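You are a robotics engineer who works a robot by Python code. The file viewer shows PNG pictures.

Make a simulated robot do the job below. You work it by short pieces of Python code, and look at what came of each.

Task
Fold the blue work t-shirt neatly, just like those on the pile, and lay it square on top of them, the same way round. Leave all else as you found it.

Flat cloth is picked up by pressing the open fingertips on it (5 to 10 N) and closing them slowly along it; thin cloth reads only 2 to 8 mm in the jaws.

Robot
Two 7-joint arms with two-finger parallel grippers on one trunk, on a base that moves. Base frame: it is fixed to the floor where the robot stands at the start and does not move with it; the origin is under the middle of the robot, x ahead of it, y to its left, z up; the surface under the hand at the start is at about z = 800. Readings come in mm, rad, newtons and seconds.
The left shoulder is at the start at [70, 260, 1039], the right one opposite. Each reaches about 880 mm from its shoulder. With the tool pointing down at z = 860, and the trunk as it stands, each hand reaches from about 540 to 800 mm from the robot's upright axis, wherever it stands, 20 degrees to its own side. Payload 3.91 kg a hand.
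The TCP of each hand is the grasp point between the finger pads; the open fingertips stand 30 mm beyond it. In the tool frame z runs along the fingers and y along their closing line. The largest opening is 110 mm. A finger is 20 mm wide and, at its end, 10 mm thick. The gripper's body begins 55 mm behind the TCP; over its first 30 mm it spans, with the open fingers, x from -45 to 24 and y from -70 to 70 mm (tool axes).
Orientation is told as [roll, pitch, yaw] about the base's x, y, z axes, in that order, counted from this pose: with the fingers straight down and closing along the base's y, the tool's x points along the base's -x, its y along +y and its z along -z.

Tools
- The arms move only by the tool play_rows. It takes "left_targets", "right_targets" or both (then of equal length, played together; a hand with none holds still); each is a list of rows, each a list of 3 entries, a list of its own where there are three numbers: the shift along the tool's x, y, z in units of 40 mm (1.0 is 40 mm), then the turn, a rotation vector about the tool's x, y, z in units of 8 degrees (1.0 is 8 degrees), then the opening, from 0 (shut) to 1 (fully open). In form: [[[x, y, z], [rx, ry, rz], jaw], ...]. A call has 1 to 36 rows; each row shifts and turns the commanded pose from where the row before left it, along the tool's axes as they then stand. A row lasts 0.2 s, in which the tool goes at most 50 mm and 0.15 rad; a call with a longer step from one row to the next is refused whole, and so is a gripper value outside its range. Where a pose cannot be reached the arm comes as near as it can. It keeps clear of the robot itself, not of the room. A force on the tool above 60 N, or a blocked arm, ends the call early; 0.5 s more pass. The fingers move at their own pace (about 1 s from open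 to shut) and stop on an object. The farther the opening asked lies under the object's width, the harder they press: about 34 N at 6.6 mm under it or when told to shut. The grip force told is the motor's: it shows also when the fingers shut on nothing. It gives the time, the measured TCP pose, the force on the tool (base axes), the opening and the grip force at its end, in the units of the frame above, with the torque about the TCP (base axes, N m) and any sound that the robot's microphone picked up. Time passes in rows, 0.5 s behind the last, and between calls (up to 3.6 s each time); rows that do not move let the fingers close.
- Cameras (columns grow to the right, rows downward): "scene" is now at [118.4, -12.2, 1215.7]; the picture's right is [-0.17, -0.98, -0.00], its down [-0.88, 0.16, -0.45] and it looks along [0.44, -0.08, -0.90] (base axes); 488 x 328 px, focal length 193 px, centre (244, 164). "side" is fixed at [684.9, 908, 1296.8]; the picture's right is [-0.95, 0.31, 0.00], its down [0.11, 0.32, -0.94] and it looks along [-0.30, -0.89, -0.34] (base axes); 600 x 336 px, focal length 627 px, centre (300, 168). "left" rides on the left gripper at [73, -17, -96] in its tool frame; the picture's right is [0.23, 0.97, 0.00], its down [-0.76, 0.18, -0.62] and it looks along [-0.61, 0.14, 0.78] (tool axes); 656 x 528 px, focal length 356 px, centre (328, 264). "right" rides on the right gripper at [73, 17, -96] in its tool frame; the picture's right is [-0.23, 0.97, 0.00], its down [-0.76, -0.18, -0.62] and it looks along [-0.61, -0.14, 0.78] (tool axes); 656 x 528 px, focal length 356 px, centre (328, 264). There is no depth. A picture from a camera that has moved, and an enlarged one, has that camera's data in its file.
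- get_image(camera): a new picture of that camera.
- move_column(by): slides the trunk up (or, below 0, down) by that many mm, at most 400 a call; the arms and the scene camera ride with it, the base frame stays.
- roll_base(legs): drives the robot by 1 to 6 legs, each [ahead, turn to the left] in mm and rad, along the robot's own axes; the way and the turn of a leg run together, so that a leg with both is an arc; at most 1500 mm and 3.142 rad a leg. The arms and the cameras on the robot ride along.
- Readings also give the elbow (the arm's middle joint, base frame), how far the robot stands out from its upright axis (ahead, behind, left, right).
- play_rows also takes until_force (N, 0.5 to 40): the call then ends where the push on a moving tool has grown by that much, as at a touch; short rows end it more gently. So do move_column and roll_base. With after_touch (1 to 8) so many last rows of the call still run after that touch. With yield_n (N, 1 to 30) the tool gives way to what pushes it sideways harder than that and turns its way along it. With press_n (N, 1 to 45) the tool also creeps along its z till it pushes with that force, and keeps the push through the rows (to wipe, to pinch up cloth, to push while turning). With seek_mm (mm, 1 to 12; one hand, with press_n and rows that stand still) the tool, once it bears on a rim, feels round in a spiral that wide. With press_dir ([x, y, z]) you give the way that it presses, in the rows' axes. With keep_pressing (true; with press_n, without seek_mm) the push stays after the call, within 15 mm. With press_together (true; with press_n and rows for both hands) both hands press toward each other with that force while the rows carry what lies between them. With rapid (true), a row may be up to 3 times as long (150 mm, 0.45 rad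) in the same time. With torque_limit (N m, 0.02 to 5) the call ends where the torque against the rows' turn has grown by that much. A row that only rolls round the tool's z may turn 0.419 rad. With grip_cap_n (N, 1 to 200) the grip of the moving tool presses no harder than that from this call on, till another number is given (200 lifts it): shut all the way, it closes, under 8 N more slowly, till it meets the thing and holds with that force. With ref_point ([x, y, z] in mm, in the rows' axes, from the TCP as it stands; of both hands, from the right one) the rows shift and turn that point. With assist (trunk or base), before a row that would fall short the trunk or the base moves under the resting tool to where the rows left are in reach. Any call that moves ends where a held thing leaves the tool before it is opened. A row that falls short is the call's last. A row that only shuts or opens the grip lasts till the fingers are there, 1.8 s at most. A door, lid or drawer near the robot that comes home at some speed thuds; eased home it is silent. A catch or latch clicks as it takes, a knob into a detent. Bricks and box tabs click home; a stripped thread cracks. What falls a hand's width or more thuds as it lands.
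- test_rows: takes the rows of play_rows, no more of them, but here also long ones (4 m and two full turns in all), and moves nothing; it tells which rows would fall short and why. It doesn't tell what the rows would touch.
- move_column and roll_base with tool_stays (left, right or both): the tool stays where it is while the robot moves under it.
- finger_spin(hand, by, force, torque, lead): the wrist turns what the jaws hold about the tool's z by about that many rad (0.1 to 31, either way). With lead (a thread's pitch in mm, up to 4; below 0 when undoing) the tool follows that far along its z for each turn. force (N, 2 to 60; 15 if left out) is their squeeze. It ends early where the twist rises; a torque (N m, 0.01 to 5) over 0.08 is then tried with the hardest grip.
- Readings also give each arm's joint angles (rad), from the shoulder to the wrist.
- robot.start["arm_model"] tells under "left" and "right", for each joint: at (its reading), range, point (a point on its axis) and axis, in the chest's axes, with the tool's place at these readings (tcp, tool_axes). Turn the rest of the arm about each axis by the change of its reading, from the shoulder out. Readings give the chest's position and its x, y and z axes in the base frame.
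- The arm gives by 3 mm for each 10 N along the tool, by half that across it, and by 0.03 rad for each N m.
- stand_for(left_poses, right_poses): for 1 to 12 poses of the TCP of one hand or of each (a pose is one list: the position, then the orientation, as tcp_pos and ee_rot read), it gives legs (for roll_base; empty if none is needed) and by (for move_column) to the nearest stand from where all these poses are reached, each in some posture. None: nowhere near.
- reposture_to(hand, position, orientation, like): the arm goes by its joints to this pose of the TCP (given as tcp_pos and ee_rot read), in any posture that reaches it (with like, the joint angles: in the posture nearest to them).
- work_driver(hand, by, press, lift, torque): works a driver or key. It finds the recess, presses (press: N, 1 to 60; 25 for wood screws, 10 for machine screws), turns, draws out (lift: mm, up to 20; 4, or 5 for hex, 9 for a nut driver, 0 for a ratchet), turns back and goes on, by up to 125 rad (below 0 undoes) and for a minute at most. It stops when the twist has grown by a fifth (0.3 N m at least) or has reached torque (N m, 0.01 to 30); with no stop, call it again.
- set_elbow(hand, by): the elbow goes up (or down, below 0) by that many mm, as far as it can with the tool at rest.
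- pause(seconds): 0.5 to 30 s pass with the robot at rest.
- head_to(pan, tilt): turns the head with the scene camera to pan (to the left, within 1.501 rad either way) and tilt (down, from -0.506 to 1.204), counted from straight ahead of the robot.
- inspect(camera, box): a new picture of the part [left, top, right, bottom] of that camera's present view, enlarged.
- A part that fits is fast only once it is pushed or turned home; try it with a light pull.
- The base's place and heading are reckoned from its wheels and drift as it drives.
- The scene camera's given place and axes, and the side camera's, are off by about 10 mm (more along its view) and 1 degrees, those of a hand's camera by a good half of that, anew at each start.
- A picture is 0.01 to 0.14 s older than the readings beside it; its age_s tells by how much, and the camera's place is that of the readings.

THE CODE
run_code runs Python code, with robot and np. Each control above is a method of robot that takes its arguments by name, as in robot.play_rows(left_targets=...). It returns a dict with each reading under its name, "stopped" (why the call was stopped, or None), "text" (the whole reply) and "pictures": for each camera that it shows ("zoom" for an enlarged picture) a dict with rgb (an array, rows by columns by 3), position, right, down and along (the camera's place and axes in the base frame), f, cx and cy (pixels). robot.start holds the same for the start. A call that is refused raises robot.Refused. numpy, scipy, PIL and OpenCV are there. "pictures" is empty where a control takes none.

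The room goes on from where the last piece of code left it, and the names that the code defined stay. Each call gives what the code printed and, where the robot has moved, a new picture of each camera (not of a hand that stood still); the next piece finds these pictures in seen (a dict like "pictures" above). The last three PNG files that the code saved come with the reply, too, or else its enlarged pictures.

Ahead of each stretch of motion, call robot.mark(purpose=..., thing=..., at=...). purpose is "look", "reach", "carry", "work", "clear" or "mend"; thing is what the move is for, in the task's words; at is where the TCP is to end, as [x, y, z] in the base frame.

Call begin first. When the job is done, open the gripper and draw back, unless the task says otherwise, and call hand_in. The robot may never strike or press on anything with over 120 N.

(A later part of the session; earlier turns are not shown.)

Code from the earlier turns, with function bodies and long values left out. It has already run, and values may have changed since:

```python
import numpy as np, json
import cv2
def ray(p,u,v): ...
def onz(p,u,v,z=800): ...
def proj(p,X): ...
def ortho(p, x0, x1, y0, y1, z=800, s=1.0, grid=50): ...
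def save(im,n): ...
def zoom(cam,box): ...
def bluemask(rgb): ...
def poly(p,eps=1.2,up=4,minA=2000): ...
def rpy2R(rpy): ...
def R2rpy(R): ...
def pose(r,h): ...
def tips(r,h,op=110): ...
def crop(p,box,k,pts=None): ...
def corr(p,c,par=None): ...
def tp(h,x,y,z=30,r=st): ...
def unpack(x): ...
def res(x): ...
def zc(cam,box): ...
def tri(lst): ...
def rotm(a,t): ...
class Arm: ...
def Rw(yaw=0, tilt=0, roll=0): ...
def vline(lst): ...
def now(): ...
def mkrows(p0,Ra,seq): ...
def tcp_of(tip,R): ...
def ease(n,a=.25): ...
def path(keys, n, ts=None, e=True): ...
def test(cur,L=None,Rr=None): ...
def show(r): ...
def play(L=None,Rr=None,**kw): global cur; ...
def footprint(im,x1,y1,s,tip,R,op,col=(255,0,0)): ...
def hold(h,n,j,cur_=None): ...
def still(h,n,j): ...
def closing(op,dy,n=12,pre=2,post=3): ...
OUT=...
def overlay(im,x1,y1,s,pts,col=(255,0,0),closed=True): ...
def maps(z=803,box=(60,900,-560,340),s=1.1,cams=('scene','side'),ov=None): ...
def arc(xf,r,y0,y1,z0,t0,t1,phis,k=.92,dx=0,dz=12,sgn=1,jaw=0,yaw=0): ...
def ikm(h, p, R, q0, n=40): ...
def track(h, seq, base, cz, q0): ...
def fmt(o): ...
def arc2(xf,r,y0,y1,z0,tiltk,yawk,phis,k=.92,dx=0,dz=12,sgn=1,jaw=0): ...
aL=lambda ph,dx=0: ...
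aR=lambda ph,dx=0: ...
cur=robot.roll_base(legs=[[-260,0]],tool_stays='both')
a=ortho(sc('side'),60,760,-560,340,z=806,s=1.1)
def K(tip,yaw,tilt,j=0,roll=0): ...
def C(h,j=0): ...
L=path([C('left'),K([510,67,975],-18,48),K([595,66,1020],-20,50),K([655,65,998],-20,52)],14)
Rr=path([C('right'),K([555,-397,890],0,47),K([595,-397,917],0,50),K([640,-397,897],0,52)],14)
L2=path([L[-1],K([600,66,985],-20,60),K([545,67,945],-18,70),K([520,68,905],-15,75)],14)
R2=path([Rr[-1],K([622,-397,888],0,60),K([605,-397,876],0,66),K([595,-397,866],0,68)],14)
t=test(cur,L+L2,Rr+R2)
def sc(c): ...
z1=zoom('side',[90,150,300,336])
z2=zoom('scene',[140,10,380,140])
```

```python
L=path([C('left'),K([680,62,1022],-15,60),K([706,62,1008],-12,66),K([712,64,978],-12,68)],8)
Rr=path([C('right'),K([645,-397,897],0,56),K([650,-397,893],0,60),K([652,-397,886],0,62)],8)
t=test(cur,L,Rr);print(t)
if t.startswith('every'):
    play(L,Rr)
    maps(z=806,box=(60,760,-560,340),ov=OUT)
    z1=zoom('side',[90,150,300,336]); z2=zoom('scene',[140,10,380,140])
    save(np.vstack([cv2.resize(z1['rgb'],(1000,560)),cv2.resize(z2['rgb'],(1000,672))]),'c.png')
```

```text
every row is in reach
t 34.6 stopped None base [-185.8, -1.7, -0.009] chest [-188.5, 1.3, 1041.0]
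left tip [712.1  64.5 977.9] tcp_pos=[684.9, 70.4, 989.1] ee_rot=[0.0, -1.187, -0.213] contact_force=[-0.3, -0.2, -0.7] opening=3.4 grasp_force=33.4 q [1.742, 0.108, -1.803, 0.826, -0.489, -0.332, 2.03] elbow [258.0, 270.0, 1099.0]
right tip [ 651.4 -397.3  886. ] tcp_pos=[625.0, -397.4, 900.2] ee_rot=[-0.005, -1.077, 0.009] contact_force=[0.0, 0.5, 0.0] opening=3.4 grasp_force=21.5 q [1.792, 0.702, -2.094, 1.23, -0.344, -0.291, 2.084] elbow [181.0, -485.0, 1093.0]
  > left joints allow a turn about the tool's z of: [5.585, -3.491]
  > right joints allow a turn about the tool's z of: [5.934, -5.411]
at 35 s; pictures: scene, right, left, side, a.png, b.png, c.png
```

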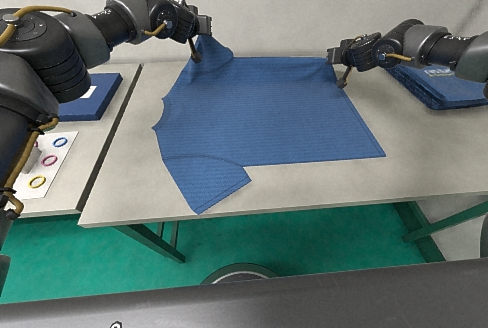

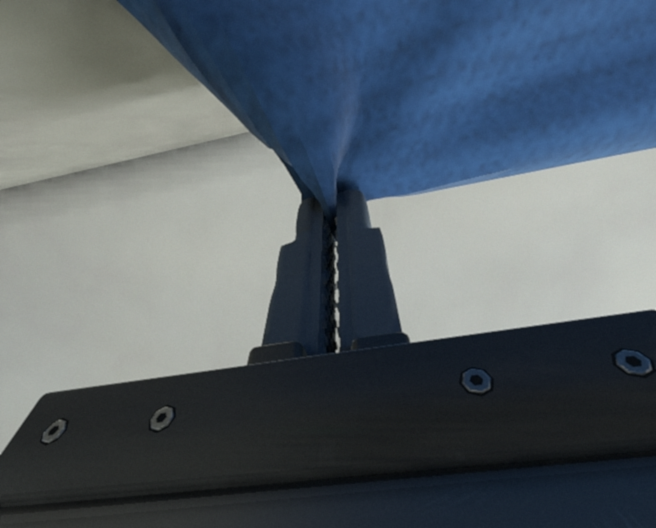

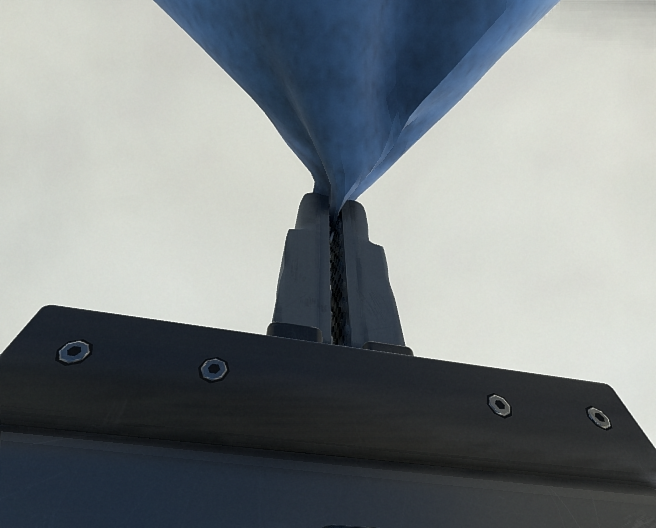

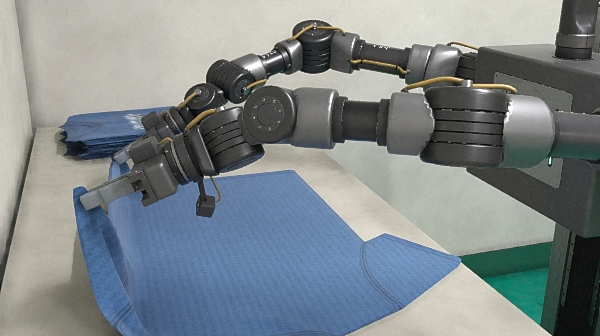

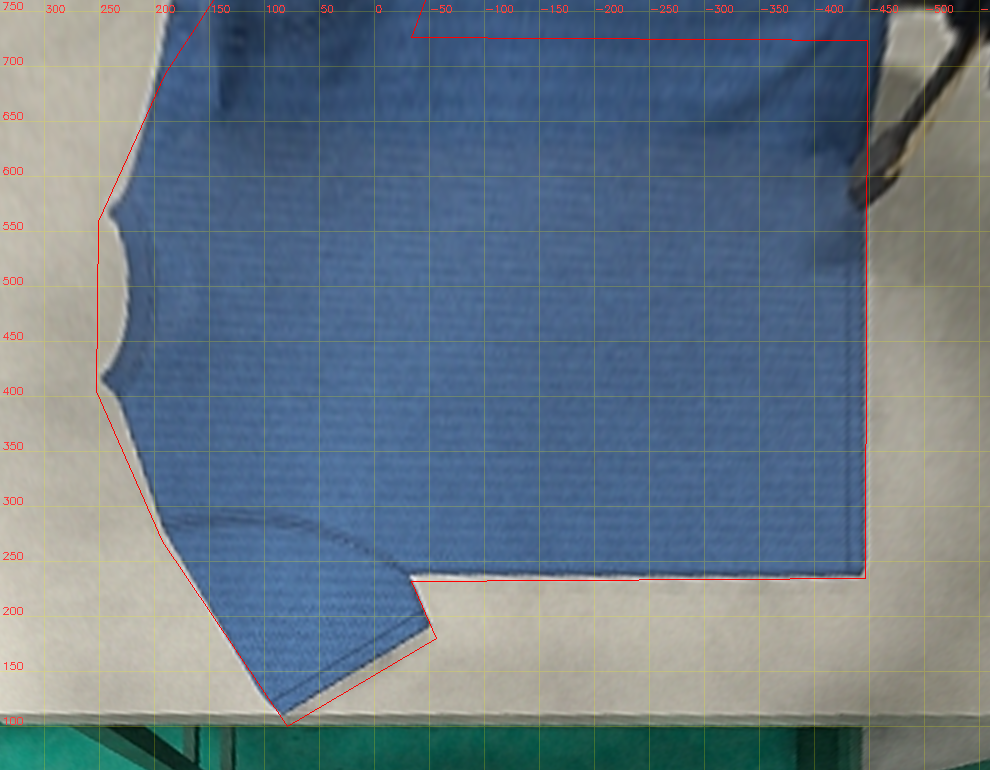

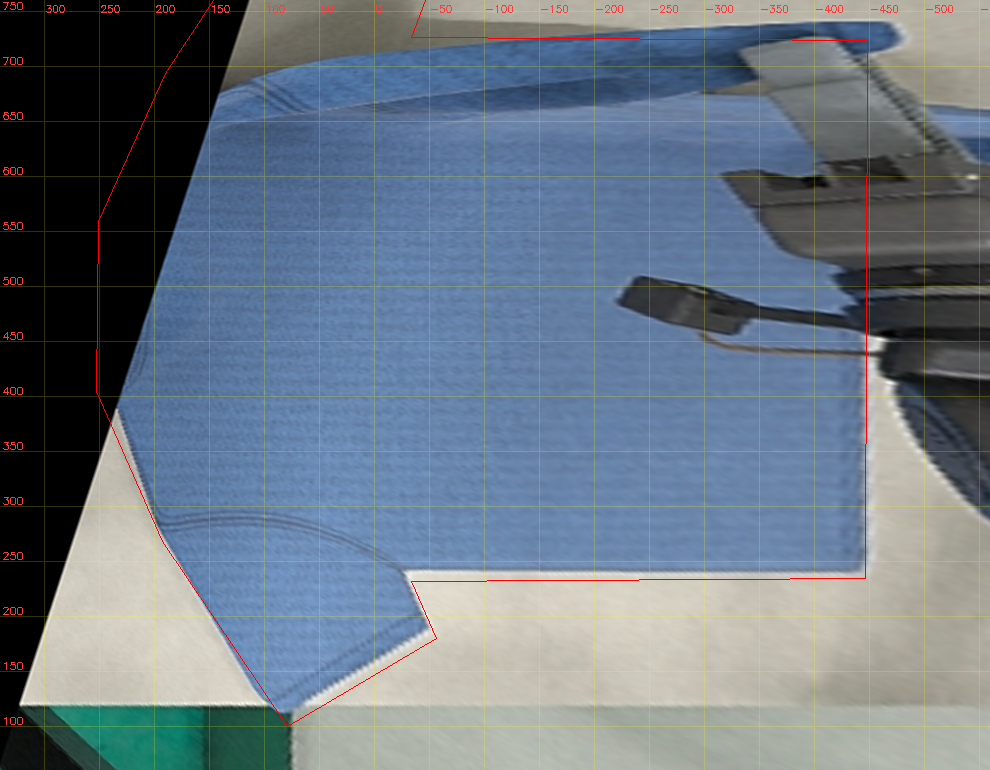

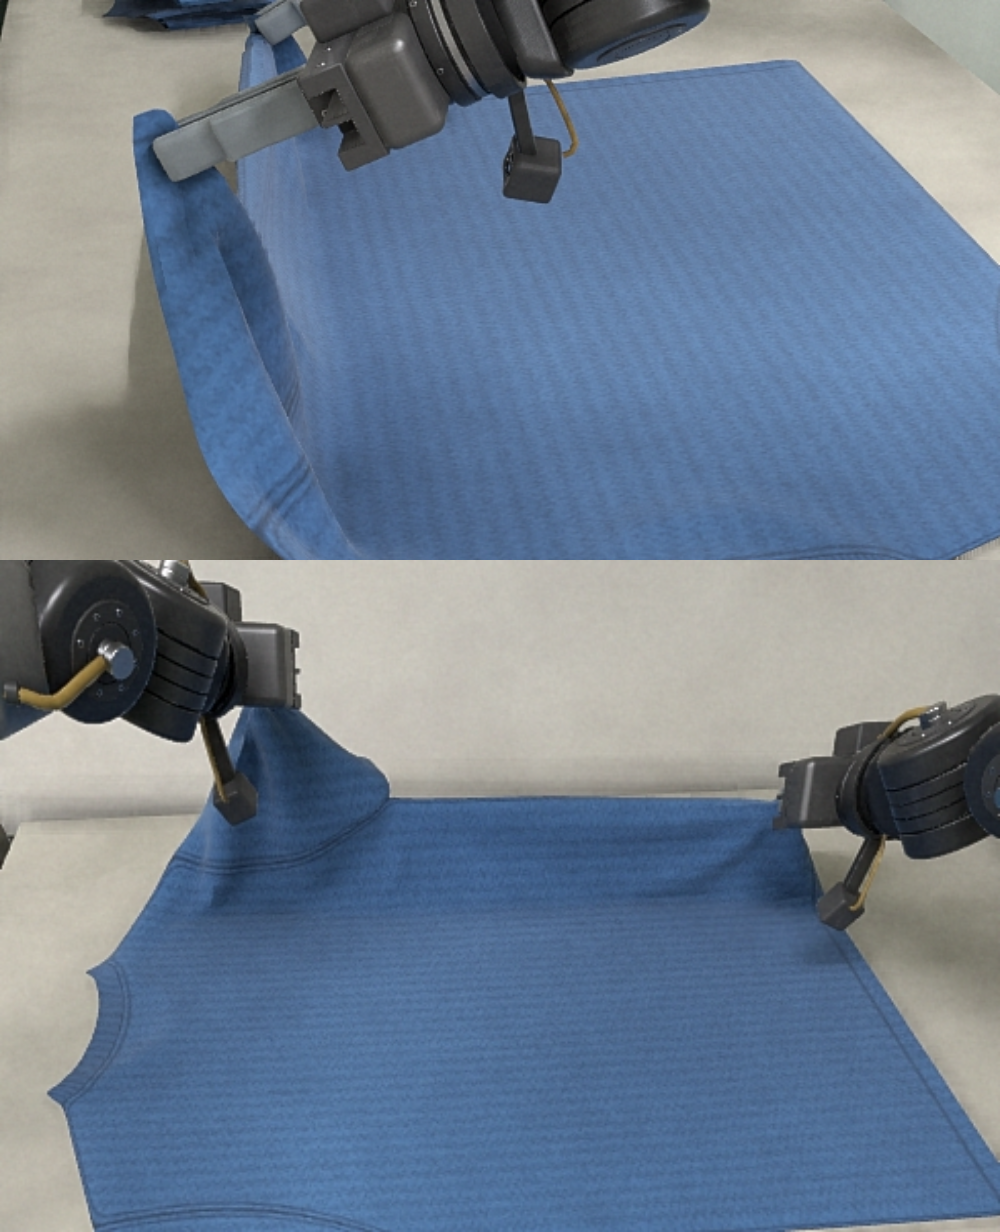

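```python
L=path([C('left'),K([660,65,972],-14,70),K([600,66,955],-16,72),K([552,67,927],-16,75),K([525,68,903],-15,76)],13)
Rr=path([C('right'),K([635,-397,881],0,65),K([618,-397,874],0,67),K([604,-397,867],0,68),K([595,-397,862],0,68)],13)
t=test(cur,L,Rr);print(t)
def views():
    maps(z=808,box=(60,760,-560,340),ov=OUT)
    z1=zoom('side',[90,150,300,336]); z2=zoom('scene',[140,30,380,160])
    save(np.vstack([cv2.resize(z1['rgb'],(1000,560)),cv2.resize(z2['rgb'],(1000,672))]),'c.png')
if t.startswith('every'):
    robot.mark(purpose='work',thing='fold the far side of the blue t-shirt inward',at=L[-1][0].tolist())
    play(L,Rr); views()
```

```text
every row is in reach
t 38.1 stopped None base [-185.8, -1.7, -0.009] chest [-188.5, 1.2, 1040.0]
left tip [525.   67.5 902.2] tcp_pos=[496.8, 75.0, 909.4] ee_rot=[-0.028, -1.328, -0.23] contact_force=[-0.2, -0.6, -0.5] opening=3.4 grasp_force=34.5 q [1.71, 0.442, -1.963, 1.855, -0.225, -1.065, 2.11] elbow [236.0, 395.0, 1077.0]
right tip [ 595.5 -396.2  861.5] tcp_pos=[567.7, -396.0, 872.7] ee_rot=[-0.002, -1.187, -0.004] contact_force=[0.1, 0.5, 0.0] opening=3.4 grasp_force=21.2 q [1.763, 0.859, -2.142, 1.546, -0.136, -0.555, 2.005] elbow [144.0, -530.0, 1075.0]
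  > left joints allow a turn about the tool's z of: [5.76, -3.142]
  > right joints allow a turn about the tool's z of: [5.934, -5.236]
at 39 s; pictures: scene, right, left, side, a.png, b.png, c.png
```

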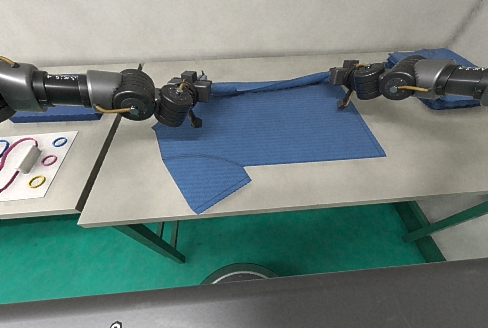

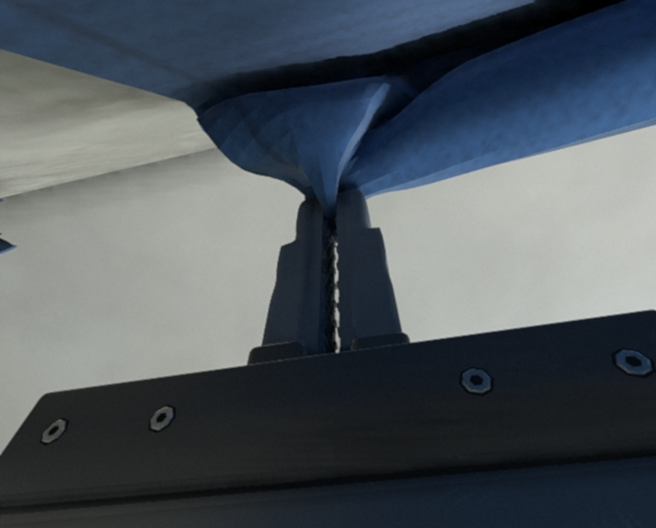

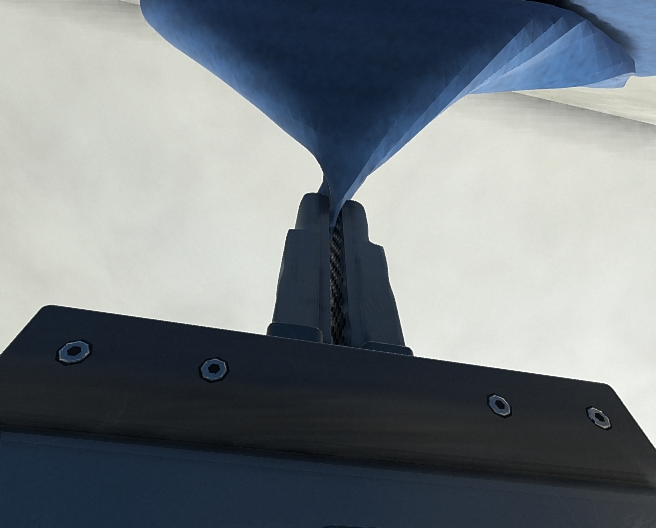

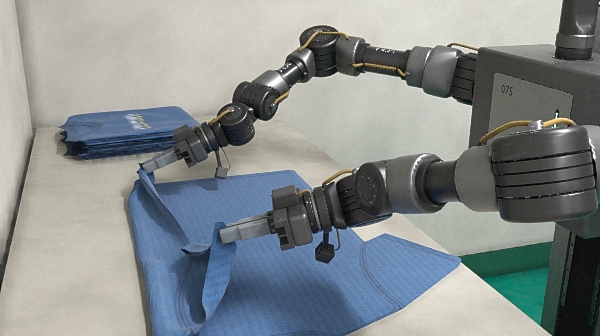

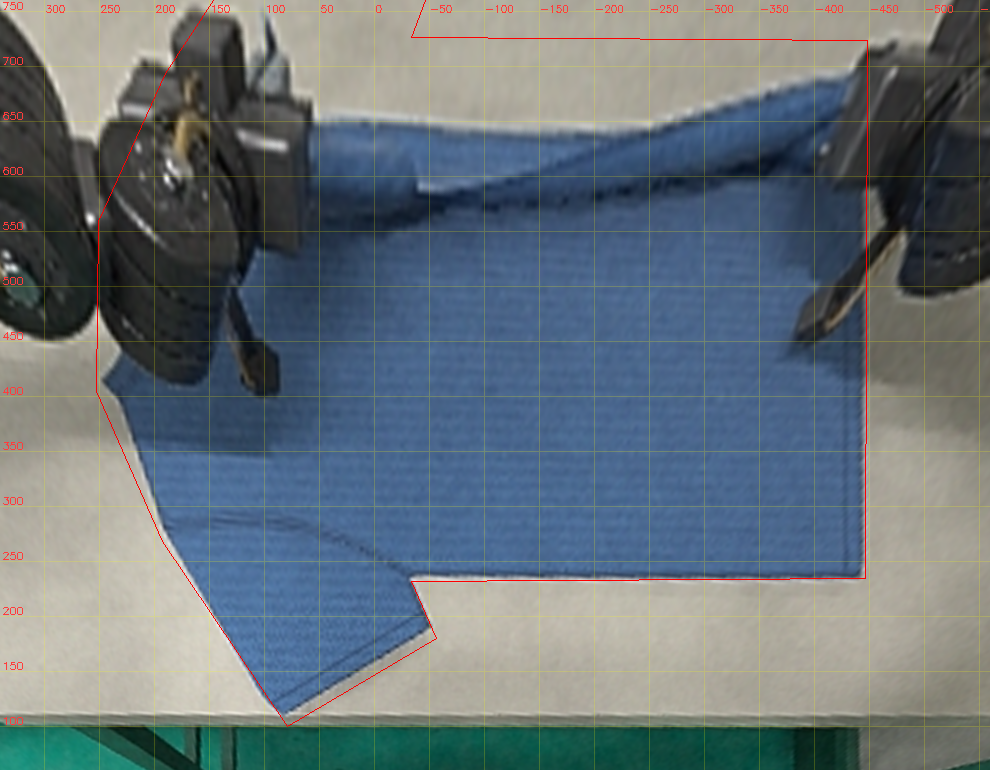

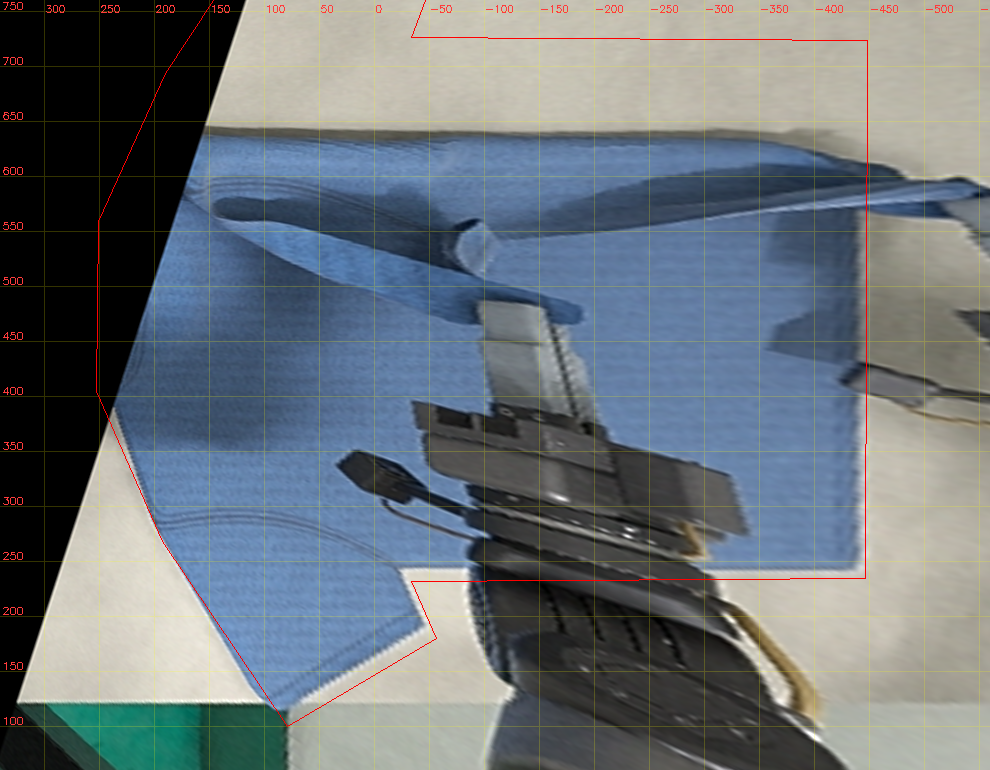

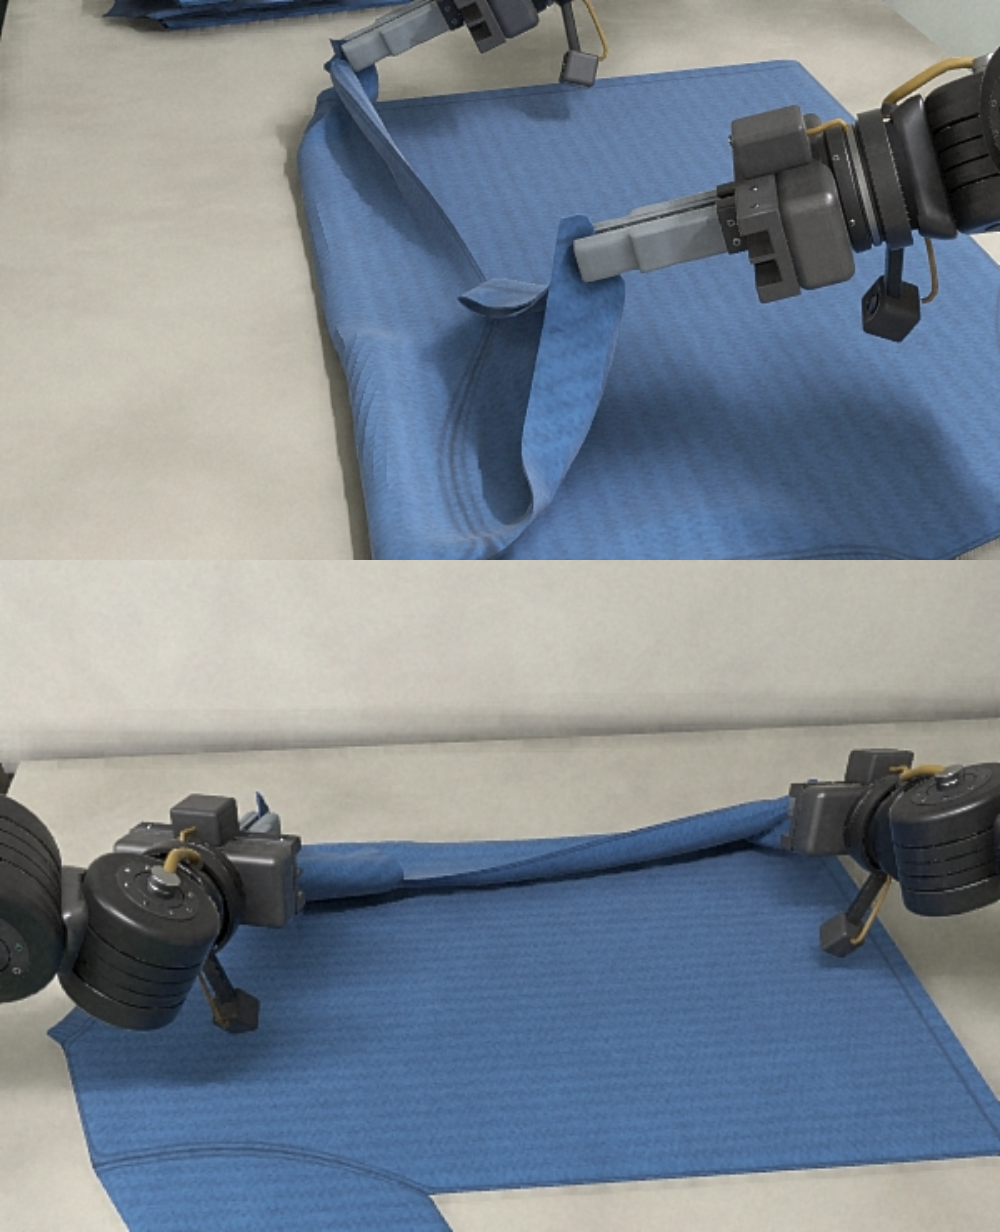

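```python
L=path([C('left'),K([495,69,872],-10,72),K([468,70,843],-5,62)],8)
Rr=path([C('right'),K([582,-399,850],0,65),K([570,-401,839],0,60)],8)
t=test(cur,L,Rr);print(t)
if t.startswith('every'):
    play(L,Rr); views()
```

```text
every row is in reach
t 41.5 stopped None base [-185.8, -1.7, -0.009] chest [-188.6, 1.1, 1039.2]
left tip [468.8  69.7 843.4] tcp_pos=[442.5, 72.1, 857.6] ee_rot=[0.002, -1.079, -0.094] contact_force=[-0.4, -0.8, -0.4] opening=3.4 grasp_force=34.2 q [1.529, 0.267, -1.566, 1.868, -1.463, -1.115, 3.011] elbow [256.0, 329.0, 1024.0]
right tip [ 569.7 -401.2  839.9] tcp_pos=[543.8, -401.3, 855.0] ee_rot=[0.009, -1.045, -0.007] contact_force=[0.1, 0.5, -0.1] opening=3.4 grasp_force=21.3 q [1.81, 0.88, -2.152, 1.588, -0.312, -0.489, 2.096] elbow [136.0, -536.0, 1085.1]
  > left joints allow a turn about the tool's z of: [6.283, 0.0]
  > right joints allow a turn about the tool's z of: [1.047, -5.236]
at 42 s; pictures: scene, right, left, side, a.png, b.png, c.png
```

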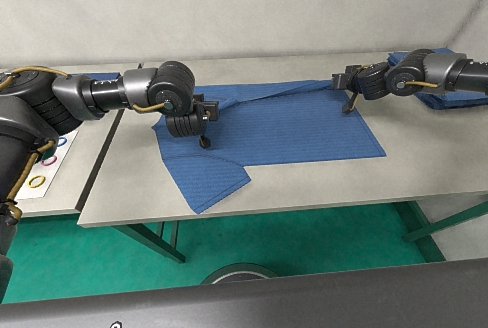

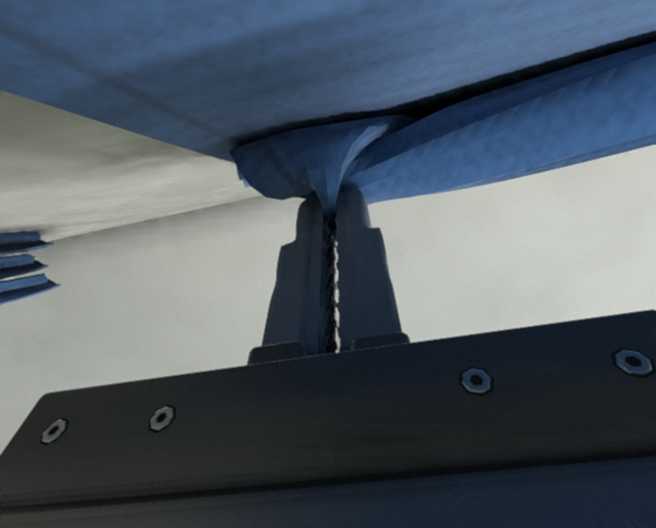

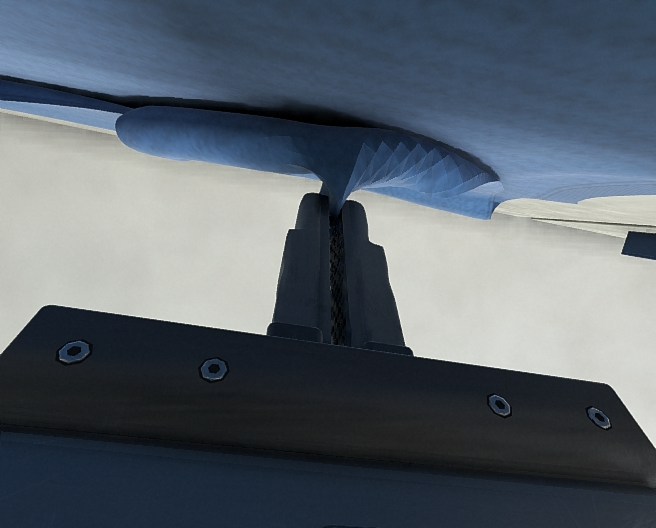

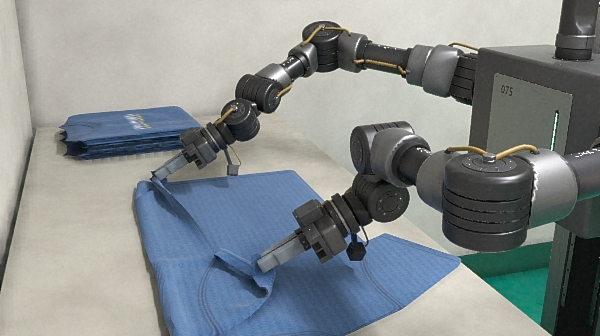

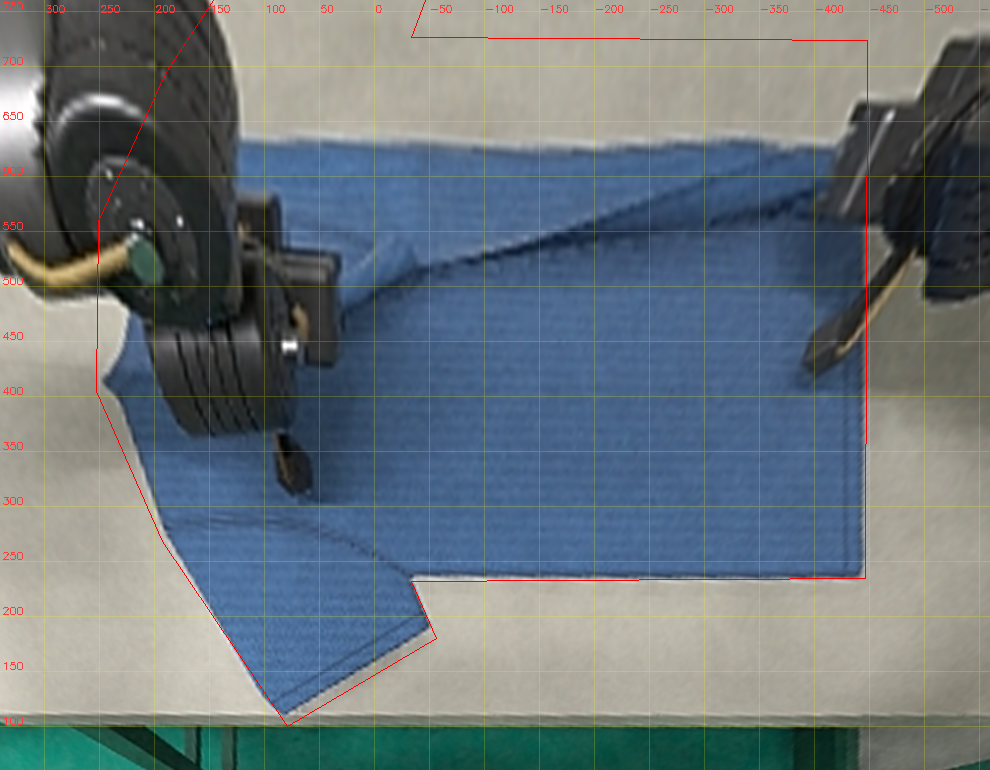

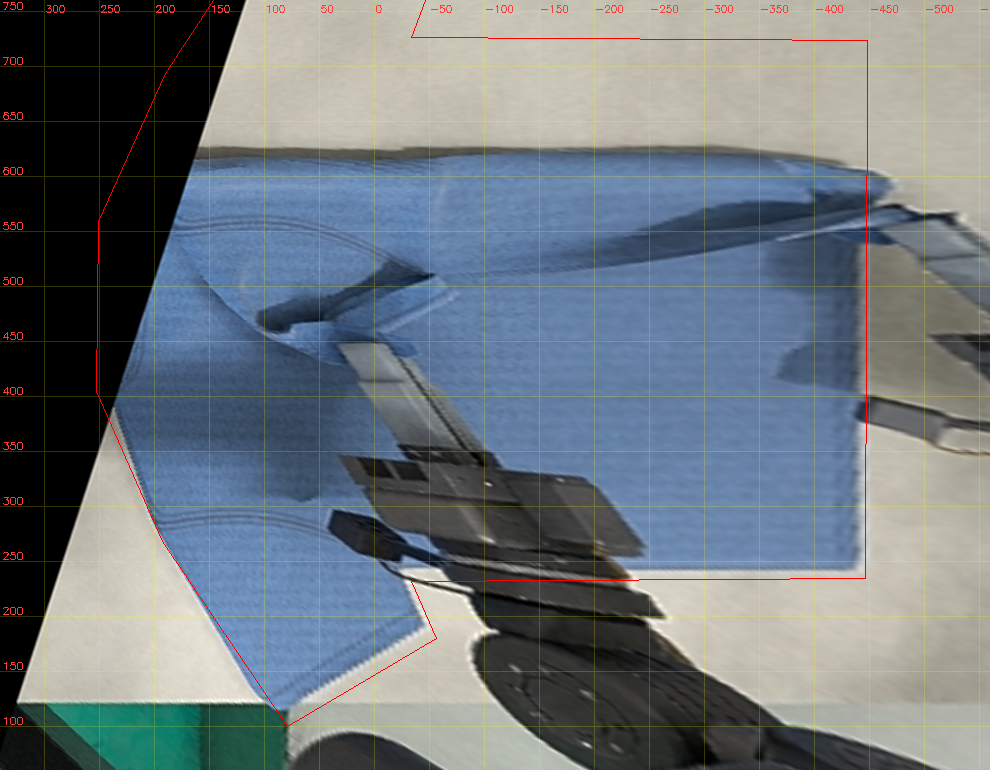

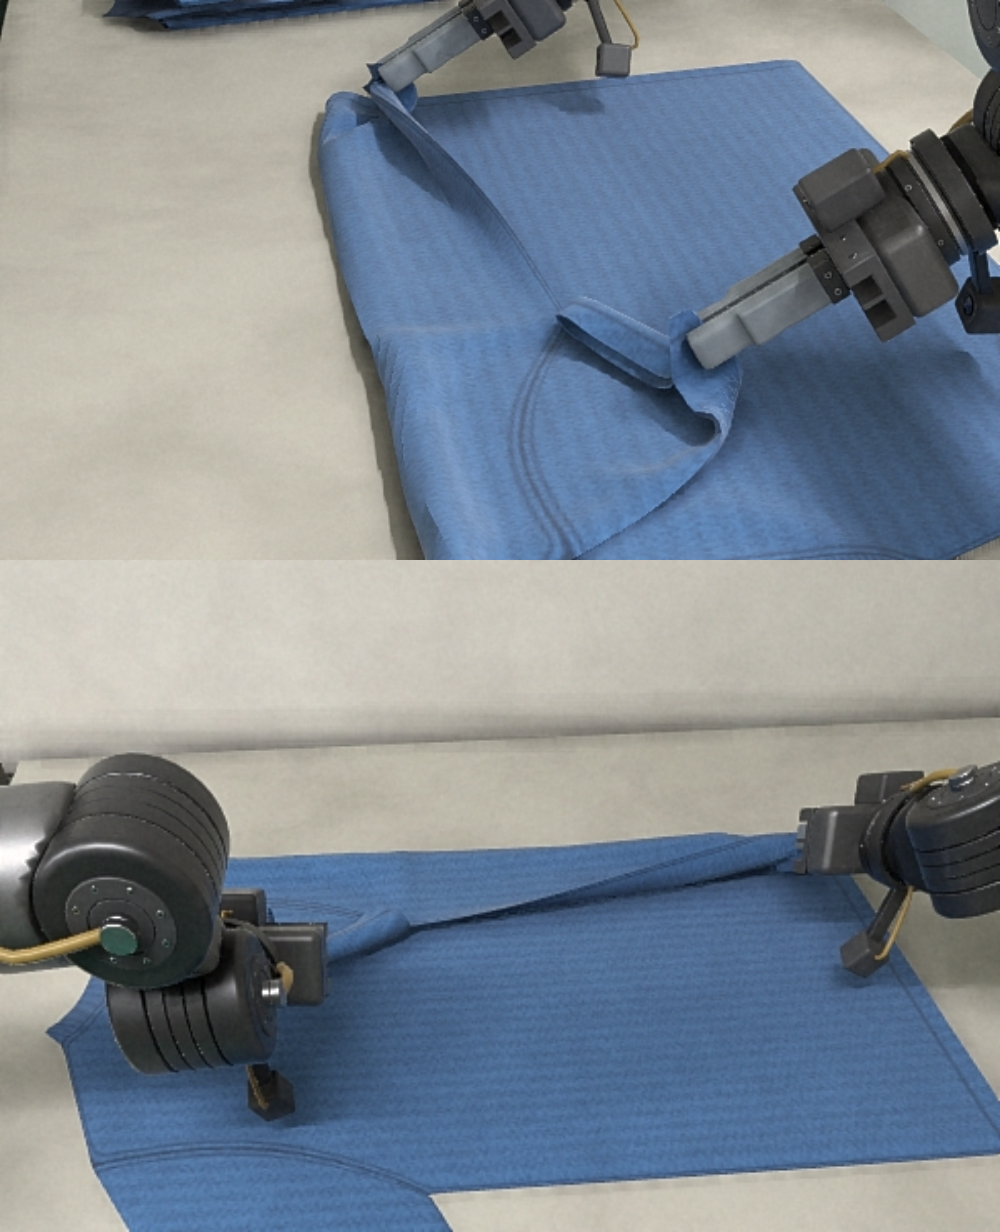

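```python
L=[K([455,70,845],-10,62,0),K([432,70,850],-16,61,30),K([408,70,860],-22,58,40),K([392,70,878],-27,54,40),K([385,70,898],-30,50,40),K([383,70,910],-30,47,40)]
Rr=[K([558,-402,840],0,60,0),K([536,-404,843],0,60,30),K([510,-406,852],0,58,40),K([488,-407,868],0,54,40),K([474,-408,886],0,50,40),K([468,-408,897],0,47,40)]
t=test(cur,L,Rr);print(t)
if t.startswith('every'):
    robot.mark(purpose='clear',thing='far side of the blue t-shirt',at=L[-1][0].tolist())
    play(L,Rr); views()
```

```text
every row is in reach
t 44.3 stopped None base [-185.8, -1.7, -0.009] chest [-188.6, 1.2, 1040.0]
left tip [381.7  69.2 909.3] tcp_pos=[362.6, 80.0, 929.8] ee_rot=[0.002, -0.819, -0.518] contact_force=[-0.2, -0.4, -0.2] opening=40.3 grasp_force=0.1 q [1.819, 0.49, -1.557, 2.162, -1.222, -0.497, 2.69] elbow [221.0, 410.0, 1126.0]
right tip [ 467.5 -407.9  897.1] tcp_pos=[445.5, -407.9, 917.5] ee_rot=[-0.002, -0.824, 0.003] contact_force=[0.2, 0.2, 0.1] opening=40.3 grasp_force=0.1 q [2.093, 1.012, -2.1, 1.878, -0.841, -0.368, 2.334] elbow [79.0, -567.0, 1138.0]
  > left joints allow a turn about the tool's z of: [5.76, -0.349]
  > right joints allow a turn about the tool's z of: [0.698, -5.411]
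at 44 s; pictures: scene, right, left, side, a.png, b.png, c.png
```

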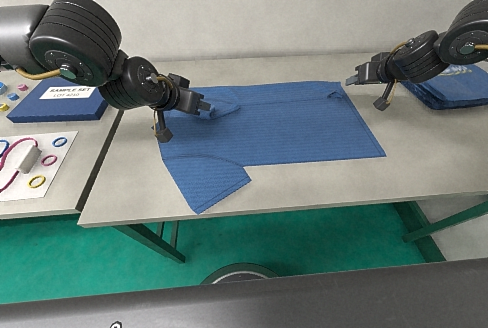

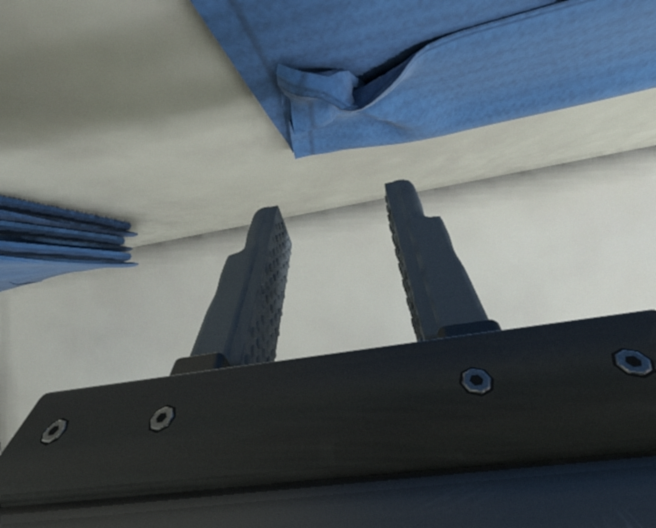

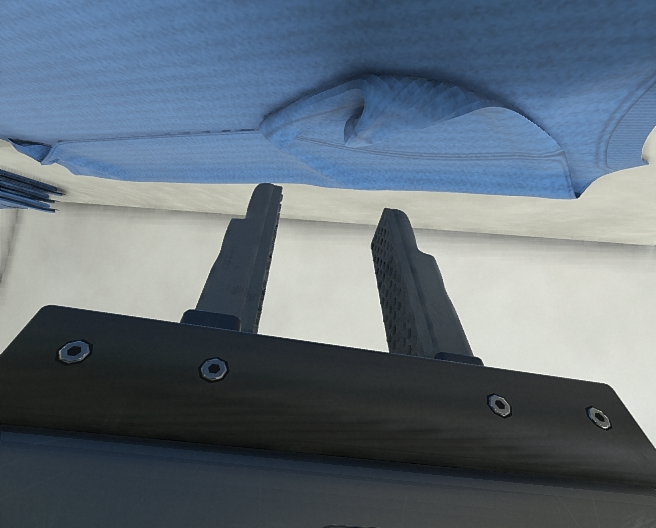

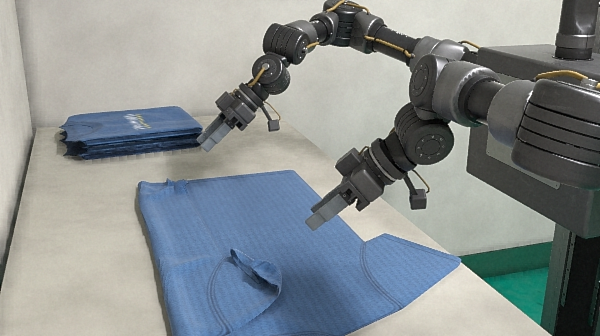

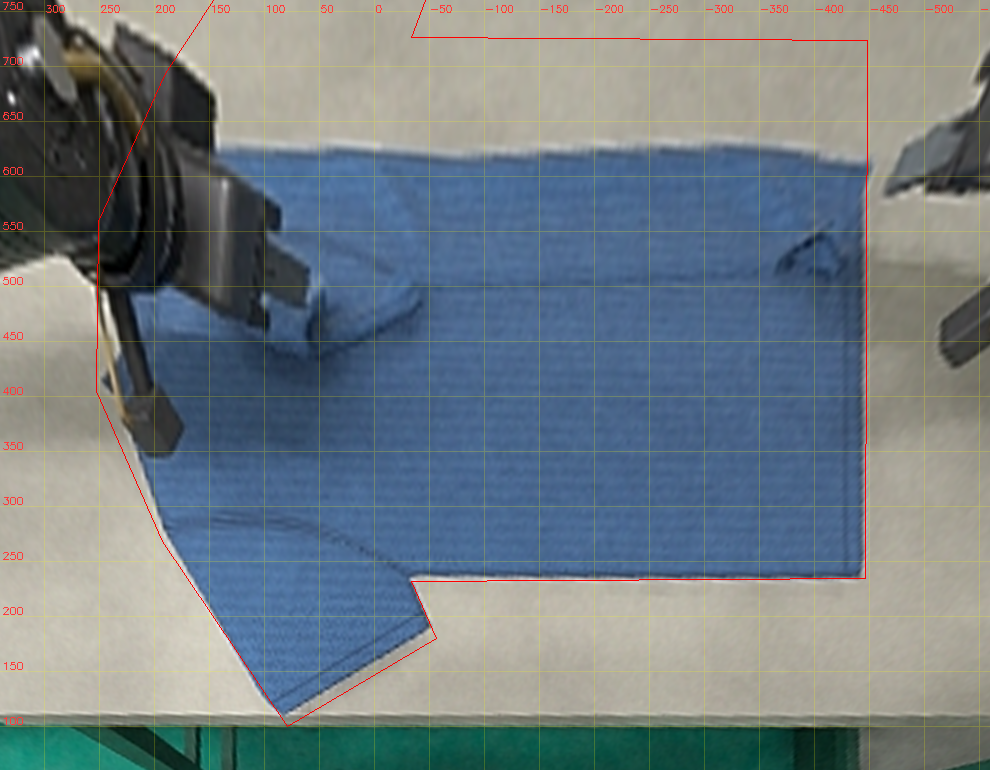

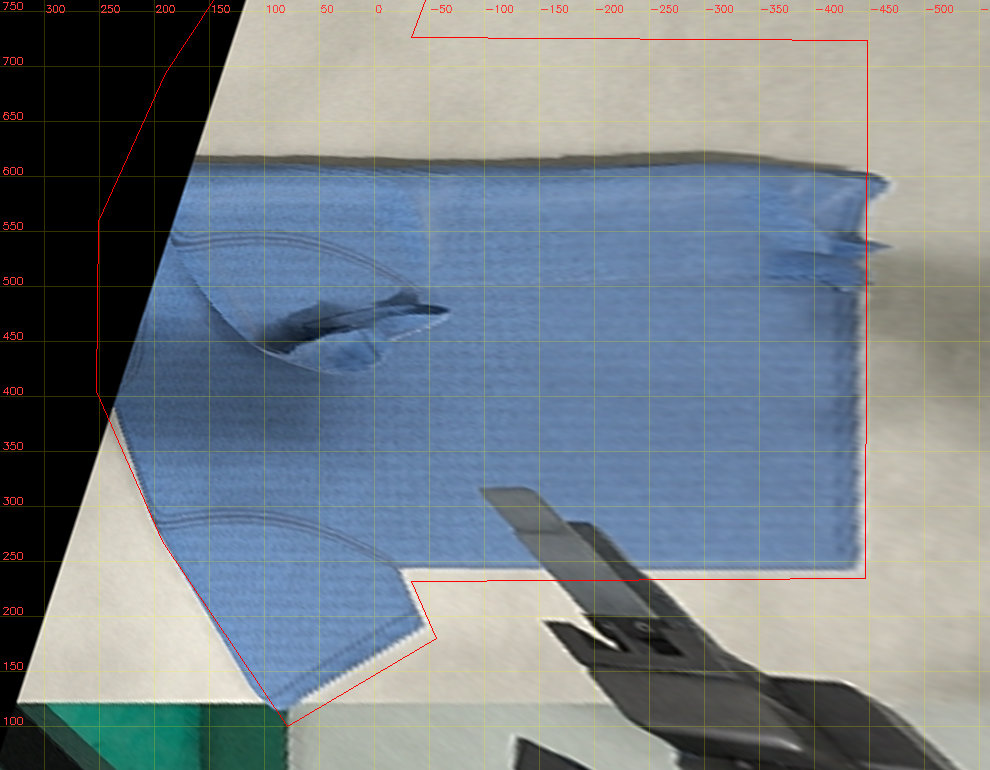

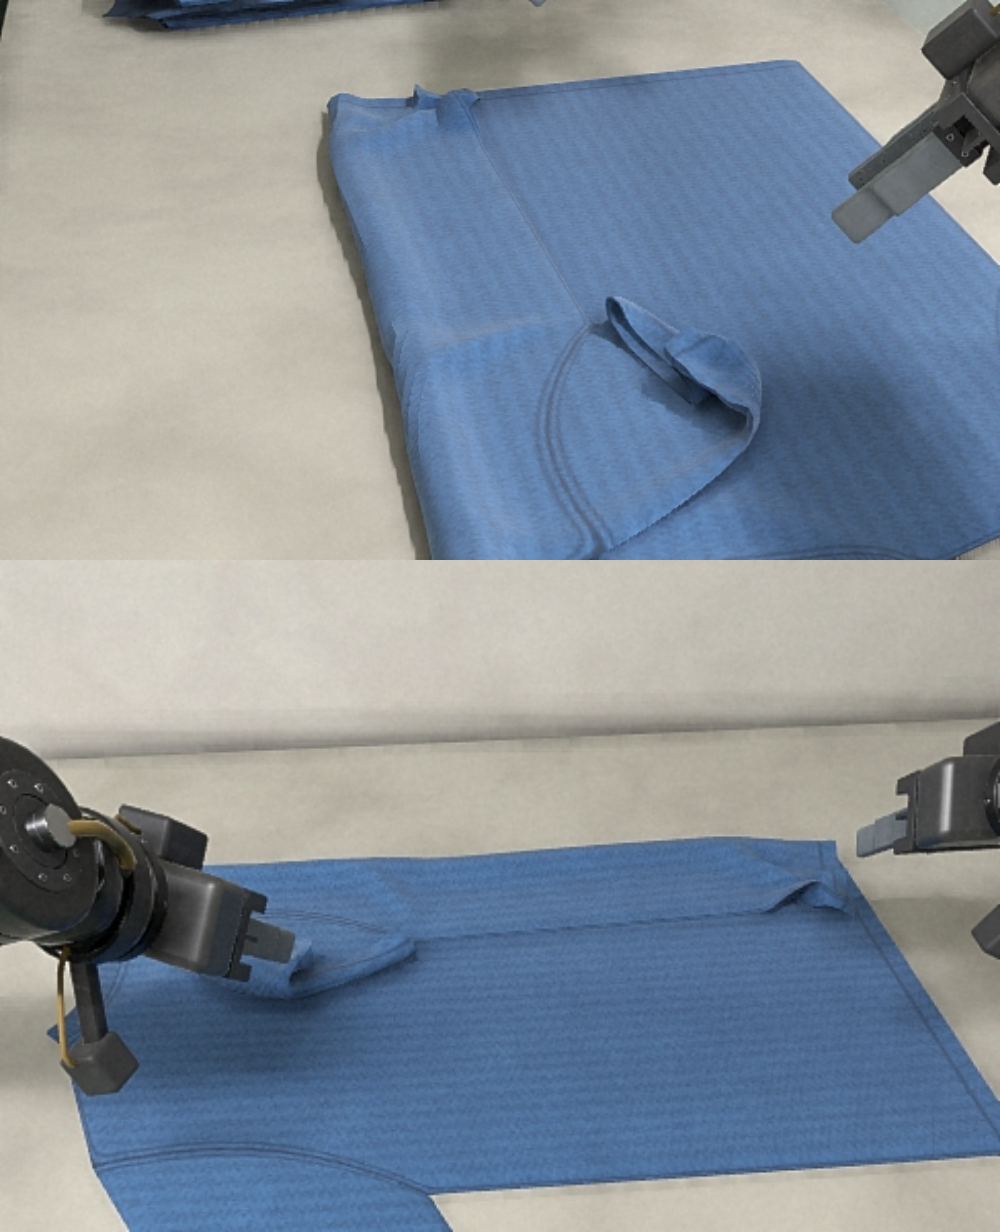

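```python
ZA=zc('side',[195,235,305,320]); ZB=zc('left',[230,40,600,220]); ZC=zc('right',[240,10,480,175]); ZD=zc('side',[125,165,205,210]); ZE=zc('scene',[190,85,260,130]); ZF=zc('scene',[310,72,364,108])
save(np.vstack([cv2.resize(ZA['rgb'],(1200,672)),np.hstack([ZB['rgb'],np.pad(ZE['rgb'],((0,200),(0,56),(0,0)))])]),'a.png')
save(np.vstack([cv2.resize(ZD['rgb'],(1200,672)),np.hstack([ZC['rgb'],np.pad(ZF['rgb'],((0,200),(0,56),(0,0)))])]),'b.png')
```

```text
at 44 s; pictures: a.png, b.png
```

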